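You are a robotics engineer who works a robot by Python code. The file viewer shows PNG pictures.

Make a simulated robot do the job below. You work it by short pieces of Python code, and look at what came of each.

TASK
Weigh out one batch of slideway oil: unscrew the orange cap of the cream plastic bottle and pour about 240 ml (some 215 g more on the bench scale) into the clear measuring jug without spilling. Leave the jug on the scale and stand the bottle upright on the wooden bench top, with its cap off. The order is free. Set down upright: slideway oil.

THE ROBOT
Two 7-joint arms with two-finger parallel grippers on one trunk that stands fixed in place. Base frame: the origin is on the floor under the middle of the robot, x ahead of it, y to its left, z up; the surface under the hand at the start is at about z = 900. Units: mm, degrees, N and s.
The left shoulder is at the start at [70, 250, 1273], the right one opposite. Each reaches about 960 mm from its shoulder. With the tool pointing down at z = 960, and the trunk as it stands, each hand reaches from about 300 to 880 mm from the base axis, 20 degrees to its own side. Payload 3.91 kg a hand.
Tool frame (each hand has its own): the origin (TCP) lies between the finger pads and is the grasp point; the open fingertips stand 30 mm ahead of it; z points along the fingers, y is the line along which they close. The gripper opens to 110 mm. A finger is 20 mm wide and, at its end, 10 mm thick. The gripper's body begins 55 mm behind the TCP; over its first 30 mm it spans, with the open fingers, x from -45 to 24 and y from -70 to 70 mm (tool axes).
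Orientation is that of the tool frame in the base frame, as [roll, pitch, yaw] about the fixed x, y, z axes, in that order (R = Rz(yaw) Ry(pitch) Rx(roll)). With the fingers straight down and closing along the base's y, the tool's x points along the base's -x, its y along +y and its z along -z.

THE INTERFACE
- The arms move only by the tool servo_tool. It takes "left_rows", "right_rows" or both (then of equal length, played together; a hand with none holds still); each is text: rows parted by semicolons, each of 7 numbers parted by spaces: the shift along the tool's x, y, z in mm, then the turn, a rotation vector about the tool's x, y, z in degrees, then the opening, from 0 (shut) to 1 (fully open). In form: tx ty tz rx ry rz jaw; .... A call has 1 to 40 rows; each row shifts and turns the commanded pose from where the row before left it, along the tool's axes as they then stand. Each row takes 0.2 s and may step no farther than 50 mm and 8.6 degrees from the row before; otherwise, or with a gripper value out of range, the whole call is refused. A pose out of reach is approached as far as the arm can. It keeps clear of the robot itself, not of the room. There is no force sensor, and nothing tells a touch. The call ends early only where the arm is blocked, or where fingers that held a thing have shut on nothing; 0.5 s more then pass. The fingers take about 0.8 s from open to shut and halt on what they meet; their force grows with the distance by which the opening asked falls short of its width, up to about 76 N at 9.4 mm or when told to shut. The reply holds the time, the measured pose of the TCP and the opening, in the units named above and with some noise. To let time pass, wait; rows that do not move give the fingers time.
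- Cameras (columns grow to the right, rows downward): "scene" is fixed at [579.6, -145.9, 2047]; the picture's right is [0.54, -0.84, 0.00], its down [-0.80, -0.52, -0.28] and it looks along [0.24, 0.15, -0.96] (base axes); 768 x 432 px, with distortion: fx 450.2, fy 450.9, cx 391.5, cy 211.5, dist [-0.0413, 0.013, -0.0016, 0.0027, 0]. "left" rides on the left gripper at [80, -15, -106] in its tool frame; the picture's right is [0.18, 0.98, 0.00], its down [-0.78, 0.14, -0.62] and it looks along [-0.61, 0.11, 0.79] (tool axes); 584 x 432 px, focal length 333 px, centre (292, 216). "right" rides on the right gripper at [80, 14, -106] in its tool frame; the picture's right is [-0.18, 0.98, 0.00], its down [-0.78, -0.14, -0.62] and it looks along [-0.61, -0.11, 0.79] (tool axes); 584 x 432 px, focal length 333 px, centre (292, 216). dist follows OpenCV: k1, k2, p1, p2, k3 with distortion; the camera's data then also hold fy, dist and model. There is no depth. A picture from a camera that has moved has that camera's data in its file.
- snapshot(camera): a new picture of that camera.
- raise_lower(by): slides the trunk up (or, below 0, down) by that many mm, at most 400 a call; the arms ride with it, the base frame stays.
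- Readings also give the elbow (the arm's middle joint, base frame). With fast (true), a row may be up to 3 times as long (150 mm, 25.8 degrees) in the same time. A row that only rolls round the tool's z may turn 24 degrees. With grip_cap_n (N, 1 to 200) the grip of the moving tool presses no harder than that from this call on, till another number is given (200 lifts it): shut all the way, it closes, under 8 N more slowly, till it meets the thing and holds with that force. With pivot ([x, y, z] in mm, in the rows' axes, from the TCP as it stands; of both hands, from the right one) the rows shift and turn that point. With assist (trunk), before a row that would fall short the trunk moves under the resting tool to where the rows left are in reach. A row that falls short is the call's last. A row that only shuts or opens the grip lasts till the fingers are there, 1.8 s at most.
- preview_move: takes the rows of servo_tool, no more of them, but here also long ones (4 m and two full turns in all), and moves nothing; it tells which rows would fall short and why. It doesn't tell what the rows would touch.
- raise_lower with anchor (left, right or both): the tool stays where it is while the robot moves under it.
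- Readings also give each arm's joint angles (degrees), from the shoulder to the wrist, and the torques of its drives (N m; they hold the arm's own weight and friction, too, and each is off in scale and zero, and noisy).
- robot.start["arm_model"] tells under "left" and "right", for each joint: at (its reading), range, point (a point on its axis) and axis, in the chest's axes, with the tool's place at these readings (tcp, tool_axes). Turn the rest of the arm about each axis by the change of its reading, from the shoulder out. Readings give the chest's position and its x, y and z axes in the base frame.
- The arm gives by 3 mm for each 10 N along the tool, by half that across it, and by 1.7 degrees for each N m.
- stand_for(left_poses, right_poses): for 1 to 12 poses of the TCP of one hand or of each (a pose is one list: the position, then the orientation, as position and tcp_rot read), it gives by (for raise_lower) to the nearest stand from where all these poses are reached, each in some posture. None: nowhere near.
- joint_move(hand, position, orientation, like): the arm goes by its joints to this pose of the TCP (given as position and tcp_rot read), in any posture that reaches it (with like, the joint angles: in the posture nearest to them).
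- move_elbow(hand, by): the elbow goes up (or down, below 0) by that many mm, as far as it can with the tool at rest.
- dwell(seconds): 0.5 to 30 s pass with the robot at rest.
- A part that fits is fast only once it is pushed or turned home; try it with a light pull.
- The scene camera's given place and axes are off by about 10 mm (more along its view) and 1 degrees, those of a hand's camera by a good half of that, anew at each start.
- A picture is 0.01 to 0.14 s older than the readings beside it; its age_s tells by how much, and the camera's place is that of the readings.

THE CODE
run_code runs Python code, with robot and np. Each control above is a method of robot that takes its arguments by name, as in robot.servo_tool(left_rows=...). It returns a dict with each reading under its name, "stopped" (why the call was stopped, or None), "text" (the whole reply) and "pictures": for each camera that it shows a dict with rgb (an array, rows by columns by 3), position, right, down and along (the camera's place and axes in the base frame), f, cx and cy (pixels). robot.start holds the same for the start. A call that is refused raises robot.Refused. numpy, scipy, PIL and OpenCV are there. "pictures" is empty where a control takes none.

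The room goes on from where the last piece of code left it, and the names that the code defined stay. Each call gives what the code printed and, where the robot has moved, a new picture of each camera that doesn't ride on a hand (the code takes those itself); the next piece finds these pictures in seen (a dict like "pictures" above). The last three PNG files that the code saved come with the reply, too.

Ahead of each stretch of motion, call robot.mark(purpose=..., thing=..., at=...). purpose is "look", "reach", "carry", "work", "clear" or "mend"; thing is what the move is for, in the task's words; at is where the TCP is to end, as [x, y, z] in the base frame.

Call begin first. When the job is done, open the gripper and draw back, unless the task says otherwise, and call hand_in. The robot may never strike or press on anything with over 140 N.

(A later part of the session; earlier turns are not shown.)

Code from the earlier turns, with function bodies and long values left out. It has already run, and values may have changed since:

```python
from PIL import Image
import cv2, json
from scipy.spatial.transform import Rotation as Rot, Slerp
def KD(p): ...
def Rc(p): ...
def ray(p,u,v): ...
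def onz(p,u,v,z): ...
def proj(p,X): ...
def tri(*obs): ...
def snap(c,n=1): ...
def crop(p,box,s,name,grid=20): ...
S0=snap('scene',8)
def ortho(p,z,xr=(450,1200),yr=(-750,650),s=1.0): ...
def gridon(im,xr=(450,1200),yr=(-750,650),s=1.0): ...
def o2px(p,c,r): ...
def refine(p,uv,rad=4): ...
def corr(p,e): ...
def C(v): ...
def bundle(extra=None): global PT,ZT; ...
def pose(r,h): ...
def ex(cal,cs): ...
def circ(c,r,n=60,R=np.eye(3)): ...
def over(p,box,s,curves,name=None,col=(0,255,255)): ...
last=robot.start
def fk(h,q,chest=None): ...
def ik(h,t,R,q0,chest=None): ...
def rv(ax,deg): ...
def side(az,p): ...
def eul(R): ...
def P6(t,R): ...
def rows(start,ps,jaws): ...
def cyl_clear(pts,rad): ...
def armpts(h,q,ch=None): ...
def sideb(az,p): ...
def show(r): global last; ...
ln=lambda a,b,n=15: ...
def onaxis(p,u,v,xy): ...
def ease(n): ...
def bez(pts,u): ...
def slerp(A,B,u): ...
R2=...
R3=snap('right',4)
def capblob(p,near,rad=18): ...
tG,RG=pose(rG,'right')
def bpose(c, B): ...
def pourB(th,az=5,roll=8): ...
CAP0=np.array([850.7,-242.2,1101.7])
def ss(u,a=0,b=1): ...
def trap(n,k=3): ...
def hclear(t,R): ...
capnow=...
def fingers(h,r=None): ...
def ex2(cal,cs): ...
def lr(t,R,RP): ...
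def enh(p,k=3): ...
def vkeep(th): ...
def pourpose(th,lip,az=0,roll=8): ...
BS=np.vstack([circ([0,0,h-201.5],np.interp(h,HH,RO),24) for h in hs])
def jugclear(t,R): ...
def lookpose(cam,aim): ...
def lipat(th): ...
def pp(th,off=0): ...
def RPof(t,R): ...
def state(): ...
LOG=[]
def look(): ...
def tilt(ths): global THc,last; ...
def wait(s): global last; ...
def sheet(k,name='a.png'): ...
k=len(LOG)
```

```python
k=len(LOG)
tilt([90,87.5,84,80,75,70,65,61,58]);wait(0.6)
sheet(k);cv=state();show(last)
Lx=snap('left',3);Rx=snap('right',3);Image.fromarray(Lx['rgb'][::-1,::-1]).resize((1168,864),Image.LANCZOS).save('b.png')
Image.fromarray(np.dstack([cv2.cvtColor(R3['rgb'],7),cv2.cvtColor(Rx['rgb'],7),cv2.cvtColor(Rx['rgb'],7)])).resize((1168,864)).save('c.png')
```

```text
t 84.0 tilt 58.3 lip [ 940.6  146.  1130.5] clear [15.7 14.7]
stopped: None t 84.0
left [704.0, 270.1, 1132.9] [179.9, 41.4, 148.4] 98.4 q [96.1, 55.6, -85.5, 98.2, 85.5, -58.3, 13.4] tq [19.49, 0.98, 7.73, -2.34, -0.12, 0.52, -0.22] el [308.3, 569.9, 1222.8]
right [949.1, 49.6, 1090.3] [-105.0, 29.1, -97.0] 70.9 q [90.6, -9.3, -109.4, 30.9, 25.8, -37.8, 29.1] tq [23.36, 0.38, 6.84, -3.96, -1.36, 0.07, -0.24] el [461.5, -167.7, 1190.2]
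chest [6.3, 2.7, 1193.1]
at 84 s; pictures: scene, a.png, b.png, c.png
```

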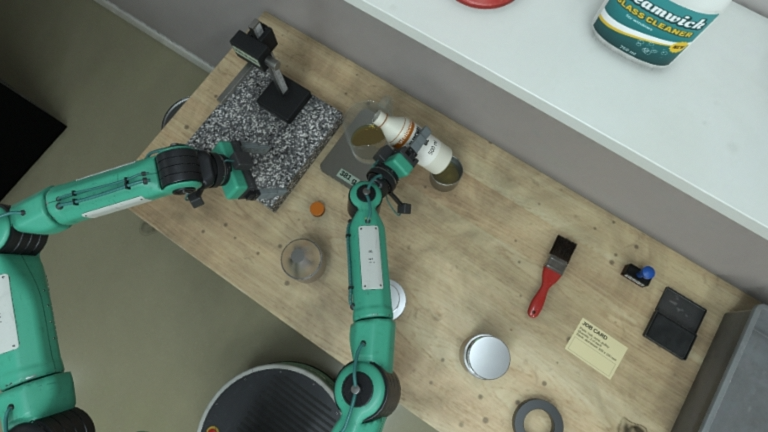

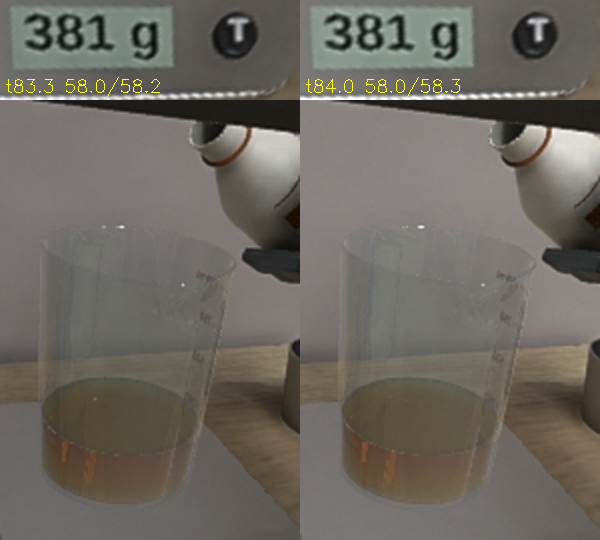

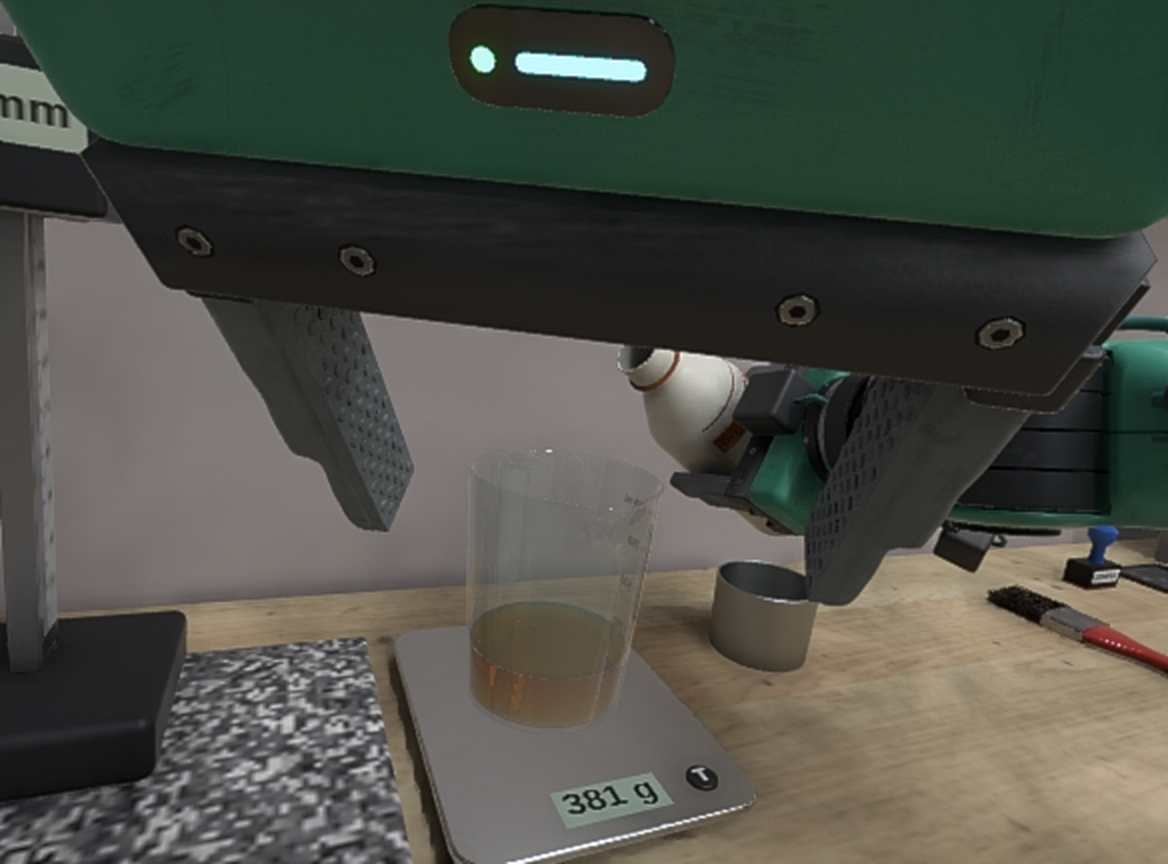

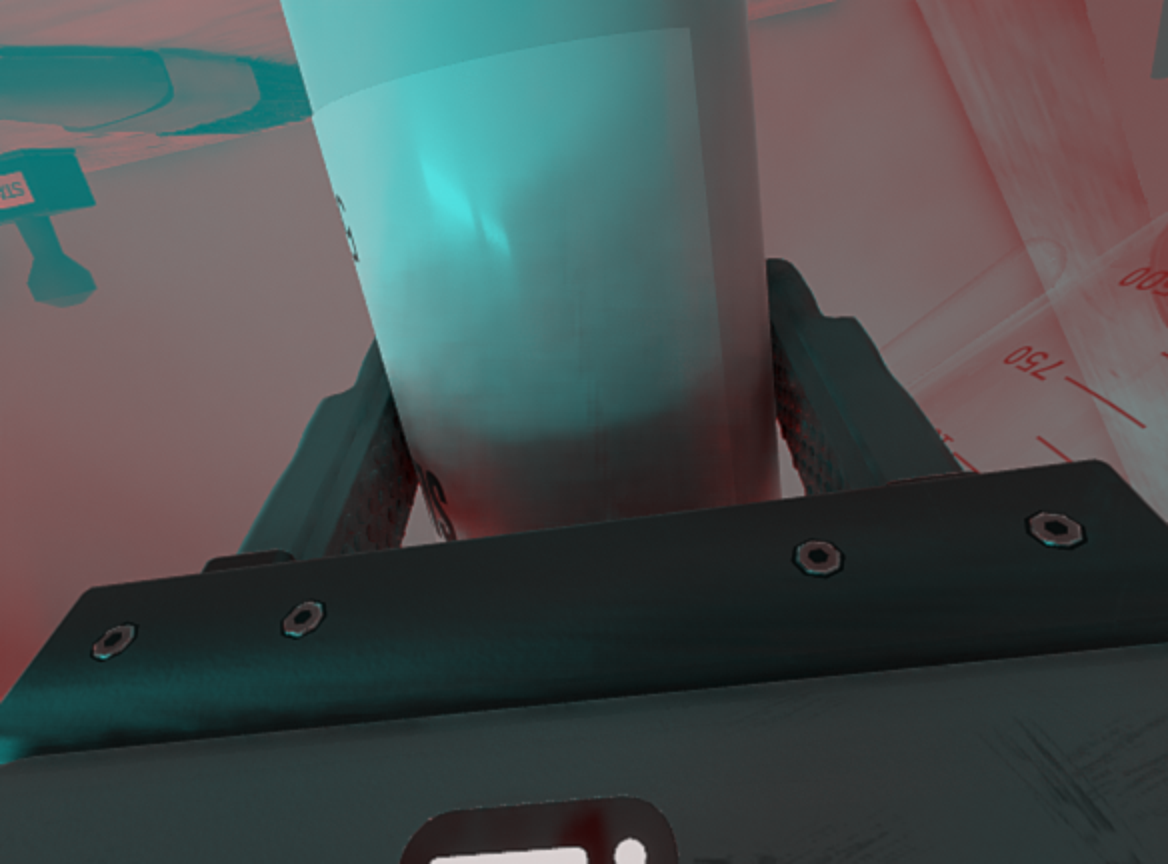

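```python
tr,Rr=pose(last,'right');tE,RE=bpose([872,-240,CAP0[2]+8],np.eye(3));t0_,R0_=pp(0);n=26;pr=[]
for u in np.arange(1,n+1)/n:
    t,R=pp(58*(1-ss(u,0,.48)));k=ss(u,.14,.78);kz=ss(u,.6,1)
    pr.append((t+(tE-t0_)*[k,k,kz],Rot.from_rotvec(Rot.from_matrix(RE@R0_.T).as_rotvec()*k).as_matrix()@R))
jc=np.min([jugclear(*p) for p in pr],0);hc=np.min([hclear(*p) for p in pr],0);print(jc,hc)
def tinclear(t,R):
    B=R@RG.T;p=t-B@(tG-CAP0)+BS@B.T;return np.hypot(np.clip(np.hypot(p[:,0]-991,p[:,1]+42)-40,0,None),np.clip(p[:,2]-968,0,None)).min()
tc=min(tinclear(*p) for p in pr);print(tc)
q=np.array(last['right_joint angles']);off=fk('right',q)[0]-tr;ac=[]
for t,R in pr+[(tE-[0,0,8],RE)]:
    q,e=ik('right',t+off,R,q);ac.append(cyl_clear(armpts('right',q)-off,45))
print(np.min(ac,0),q)
for q0 in ([60,30,-60],[75,35,-85]):
    q,e=ik('right',tE-[0,0,8]+off,RE,q0+[75,0,-50,100]);ac.append(cyl_clear(armpts('right',q)-off,45));print(q,ac[-1])
rr=rows((tr,Rr),pr,0);pv=robot.preview_move(right_rows=rr)['text'];print(pv)
if pv.startswith('every') and min(jc.min(),hc.min(),tc,np.min(ac))>12:
    robot.mark(purpose='carry',thing='cream plastic bottle, upright onto the bench top',at=(tE-[0,0,8]).round().tolist())
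    show(robot.servo_tool(right_rows=rr));c,B=capnow();print(tE,c,B[:,2]*57.3)
```

```text
[16.4 13.1] [ 35.3  57.1 135.1]
35.21753599966682
[ 35.1  15.2 132.5] [ 75.7  33.  -88.4  77.2   1.7 -53.9  90.3]
[ 65.7  31.5 -71.7  77.2  -2.4 -53.8  78.9] [ 35.1   7.3 253.2]
[ 76.4  33.  -89.7  77.2   2.  -53.8  91.2] [ 35.1  16.1 253.2]
every row is in reach
at 84 s; pictures: scene
```

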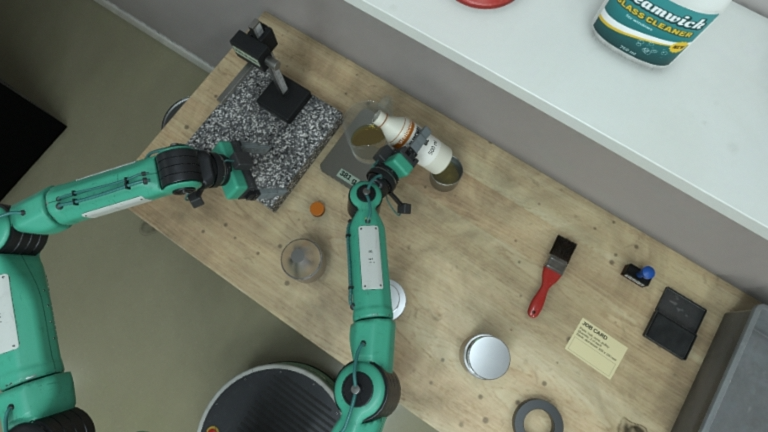

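```python
best=[]
for X,Y,yw in [(x,y,w) for x in (860,880) for y in (-232,-220,-210) for w in (0,-4)]:
    t,R=bpose([X,Y,CAP0[2]],rv([0,0,1],yw));m=[hclear(t,R)]
    for q0 in ([60,30,-60],[80,35,-100]):
        q,e=ik('right',t+off,R,q0+[75,0,-50,100]);m.append(cyl_clear(armpts('right',q)-off,45))
    best.append((np.min(m),X,Y,yw,np.min(m,0)))
best.sort(key=lambda b:-b[0]);print(best[:4]);_,X,Y,yw,_=best[0]
tE,RE=bpose([X,Y,CAP0[2]+10],rv([0,0,1],yw));pr=[]
for u in np.arange(1,n+1)/n:
    t,R=pp(58*(1-ss(u,0,.48)));k=ss(u,.14,.74);kz=ss(u,.6,1)
    pr.append((t+(tE-t0_)*[k,k,kz],Rot.from_rotvec(Rot.from_matrix(RE@R0_.T).as_rotvec()*k).as_matrix()@R))
jc=np.min([jugclear(*p) for p in pr],0);hc=np.min([hclear(*p) for p in pr],0);tc=min(tinclear(*p) for p in pr)
q=np.array(last['right_joint angles']);ac=[]
for t,R in pr:
    q,e=ik('right',t+off,R,q);ac.append(cyl_clear(armpts('right',q)-off,45))
print(jc,hc,tc,np.min(ac,0))
rr=rows((tr,Rr),pr,0);pv=robot.preview_move(right_rows=rr)['text'];print(pv)
if pv.startswith('every') and min(jc.min(),hc.min(),tc,np.min(ac),best[0][0])>12:
    robot.mark(purpose='carry',thing='cream plastic bottle, upright onto the bench top',at=(tE-[0,0,10]).round().tolist())
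    show(robot.servo_tool(right_rows=rr));c,B=capnow();print(tE,c,B[:,2]*57.3)
```

```text
[(np.float64(14.9102036157132), 880, -220, 0, array([ 19.3,  14.9, 232.9])), (np.float64(14.648351805932982), 860, -232, 0, array([ 21. ,  14.6, 239.9])), (np.float64(14.627494634537669), 880, -232, -4, array([ 19.9,  14.6, 232.6])), (np.float64(11.933749593135005), 880, -210, 0, array([ 11.9,  19.9, 223.4]))]
[16.4 13.1] [ 24.2  77.8 135.1] 34.99466449090394 [ 27.3  29.2 132.5]
every row is in reach
stopped: None t 90.3
left [704.5, 269.6, 1132.9] [179.9, 41.3, 148.3] 98.4 q [96.1, 55.5, -85.5, 98.0, 85.7, -58.3, 13.2] tq [19.11, 0.32, 7.98, -2.12, -0.17, 0.51, -0.22] el [312.7, 565.5, 1220.7]
right [872.7, -216.5, 1003.6] [178.7, 75.1, 168.9] 70.9 q [77.6, 30.1, -90.1, 75.2, 2.8, -54.6, 91.0] tq [20.71, 1.76, 12.68, 1.79, -1.52, -0.06, -0.19] el [417.7, -434.2, 1116.6]
chest [5.3, -0.9, 1192.2]
[ 871.8 -218.1 1006.5] [ 880.8 -218.7 1108.8] [-0.  -0.2 57.3]
at 90 s; pictures: scene
```

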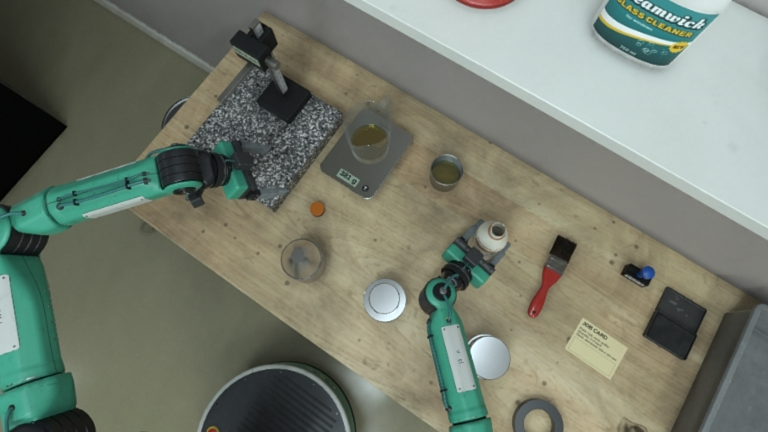

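```python
tr,Rr=pose(last,'right')
show(robot.servo_tool(right_rows=rows((tr,Rr),[(tr-[0,0,d],Rr) for d in (3.5,6.5,8.7)],0)))
if last['right_position'][2]<997.6:
    robot.mark(purpose='clear',thing='cream plastic bottle',at=[740,-215,1170])
    show(robot.servo_tool(right_rows='0 0 0 0 0 0 1'))
    Ry=snap('right',3);Image.fromarray(np.hstack([R2['rgb'],Ry['rgb']])).save('a.png')
    crop(snap('scene',4),(350,190,560,400),5,'b.png')
```

```text
stopped: None t 91.1
left [704.3, 269.5, 1133.0] [179.8, 41.3, 148.3] 98.4 q [96.1, 55.5, -85.5, 98.0, 85.7, -58.3, 13.2] tq [19.27, 0.8, 8.05, -1.99, -0.18, 0.54, -0.2] el [308.2, 568.6, 1220.8]
right [872.9, -215.6, 996.6] [179.0, 75.2, 169.1] 70.9 q [76.8, 29.8, -90.0, 74.6, 2.0, -54.4, 91.4] tq [18.95, 1.48, 11.72, 1.88, -1.08, 0.22, -0.15] el [420.4, -430.4, 1111.1]
chest [5.1, -0.9, 1192.2]
stopped: None t 92.2
left [704.3, 269.6, 1133.0] [179.9, 41.3, 148.3] 98.4 q [96.1, 55.5, -85.5, 97.9, 85.7, -58.3, 13.2] tq [19.52, 1.0, 7.83, -2.42, -0.18, 0.51, -0.25] el [308.2, 568.6, 1220.8]
right [873.1, -216.5, 994.7] [177.8, 75.5, 167.9] 109.6 q [76.5, 29.8, -89.9, 74.6, 1.3, -54.3, 92.1] tq [19.33, 1.58, 11.71, 1.88, -1.28, 0.13, -0.18] el [417.7, -431.6, 1110.8]
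chest [4.9, -0.8, 1192.2]
at 92 s; pictures: scene, a.png, b.png
```

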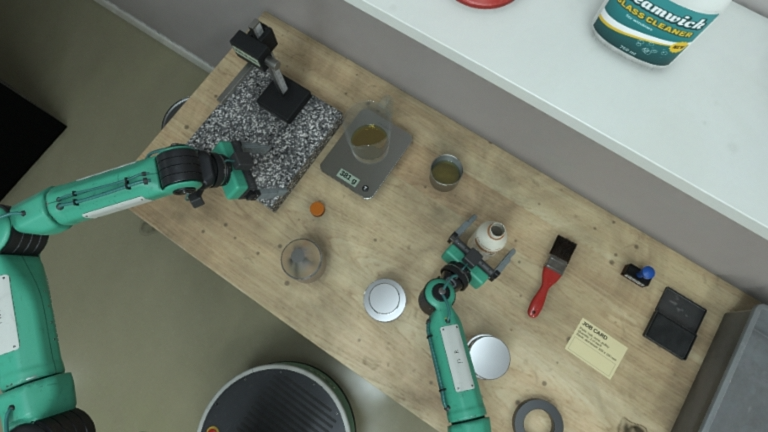

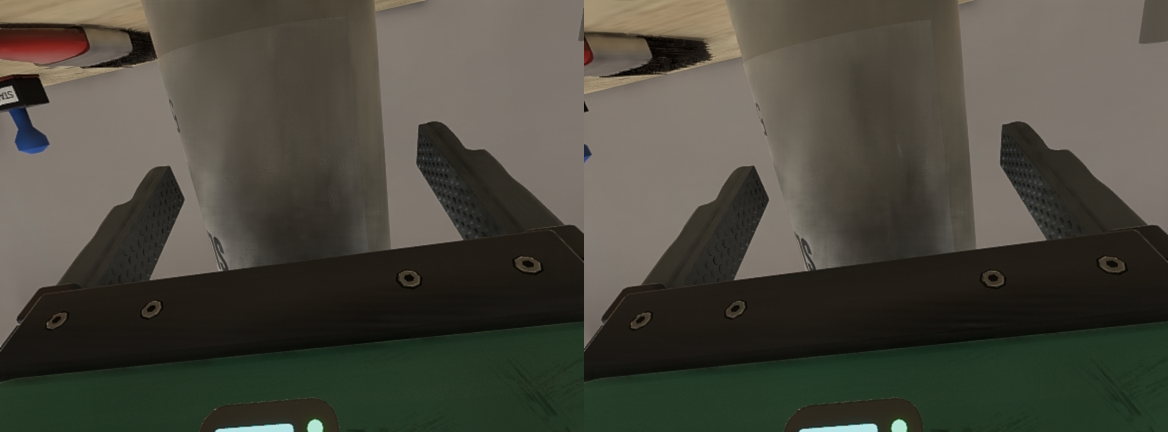

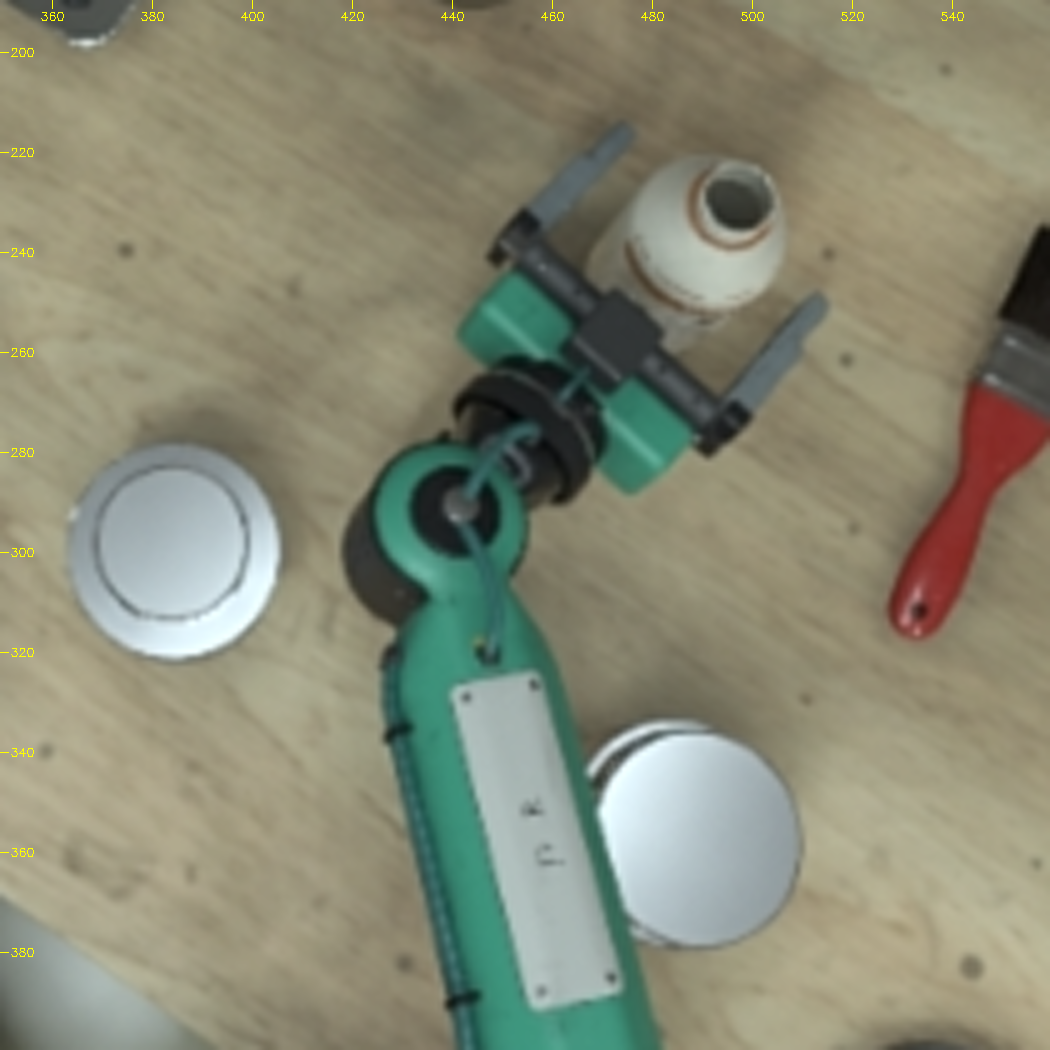

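```python
tr,Rr=pose(last,'right')
ps=[(bez([tr,[832,-209,1065],[745,-200,1170]],u),Rr) for u in ease(10)]
hc=np.min([hclear(*p) for p in ps],0);print(hc)
rr=rows((tr,Rr),ps,1);pv=robot.preview_move(right_rows=rr)['text'];print(pv)
if pv.startswith('every') and hc.min()>12:
    robot.mark(purpose='clear',thing='cream plastic bottle',at=[745,-200,1170])
    show(robot.servo_tool(right_rows=rr))
    SE=snap('scene',6);crop(SE,(260,70,600,390),3,'a.png',0)
    Image.fromarray(np.hstack([snap('left',2)['rgb'][::-1,::-1],snap('right',2)['rgb'][::-1,::-1]])).save('b.png')
    Image.fromarray(np.dstack([cv2.cvtColor(S0['rgb'],7),cv2.cvtColor(SE['rgb'],7),cv2.cvtColor(SE['rgb'],7)])).resize((1536,864)).save('c.png')
```

```text
[ 17.8  76.4 230.1]
every row is in reach
stopped: None t 94.6
left [704.4, 269.5, 1132.9] [179.9, 41.3, 148.3] 98.4 q [96.9, 55.5, -86.7, 97.9, 86.1, -57.7, 13.2] tq [19.76, 0.83, 7.99, -1.81, -0.16, 0.53, -0.22] el [311.7, 566.1, 1223.1]
right [745.8, -199.7, 1170.9] [177.8, 75.5, 167.9] 109.6 q [89.8, 40.7, -85.4, 106.0, 16.8, -76.7, 82.6] tq [16.23, 0.8, 12.3, 0.09, -1.54, 0.2, -0.12] el [386.4, -496.9, 1192.1]
chest [5.2, 0.1, 1192.8]
at 95 s; pictures: scene, a.png, b.png, c.png
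```

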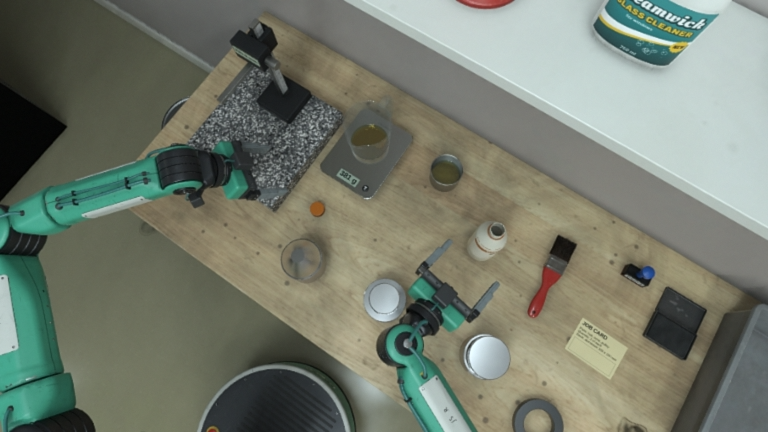

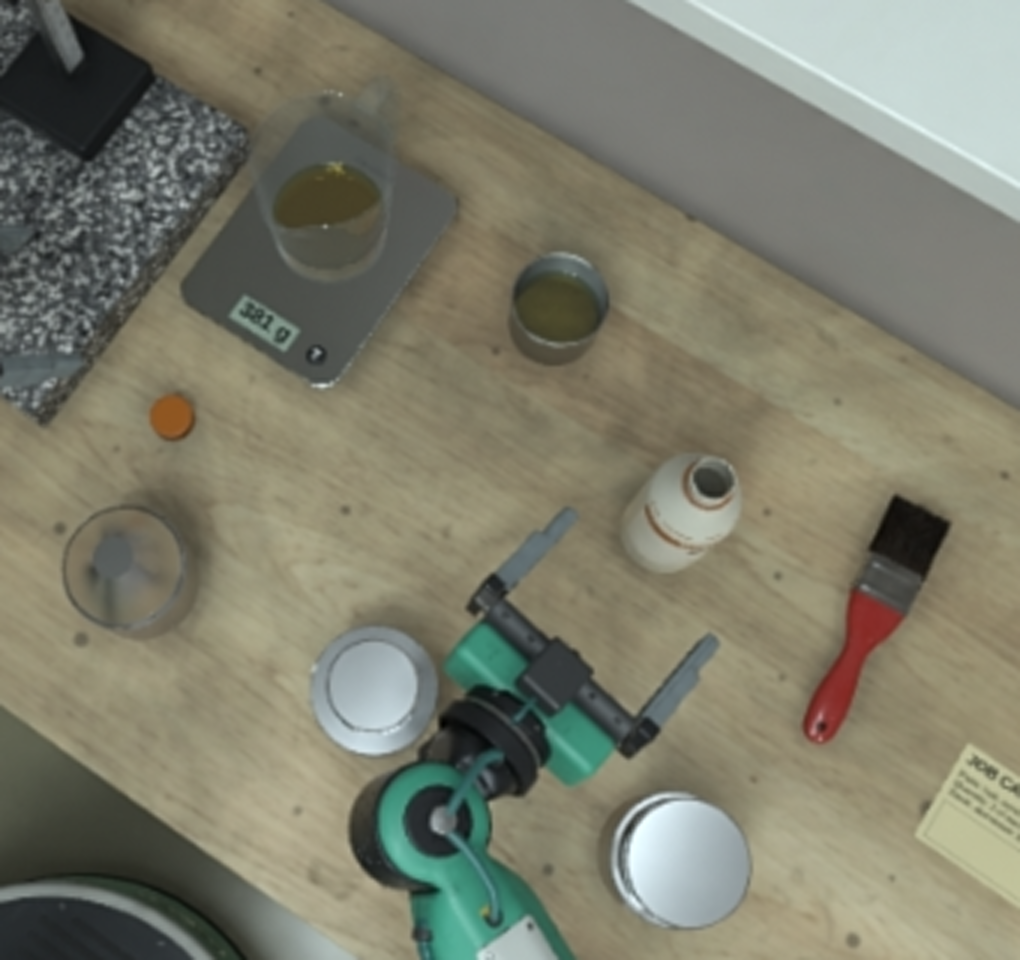

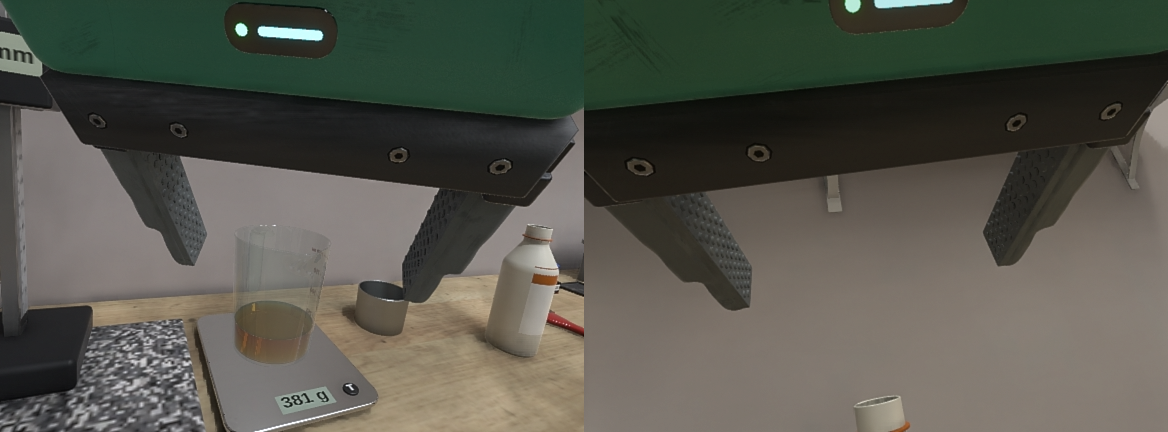

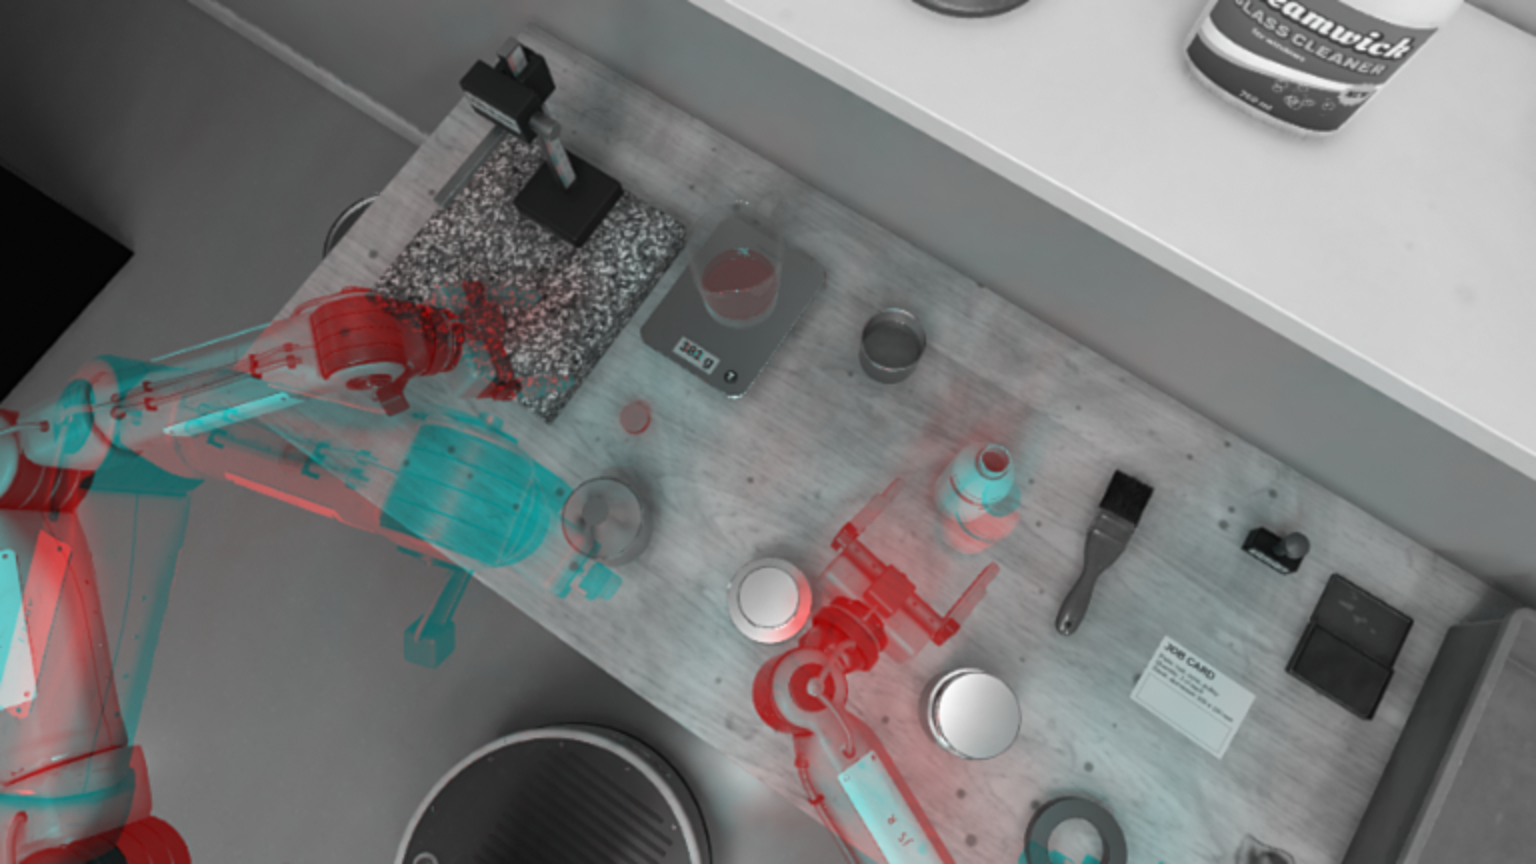

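Request:
hand_in()

```text
Handed in.
```

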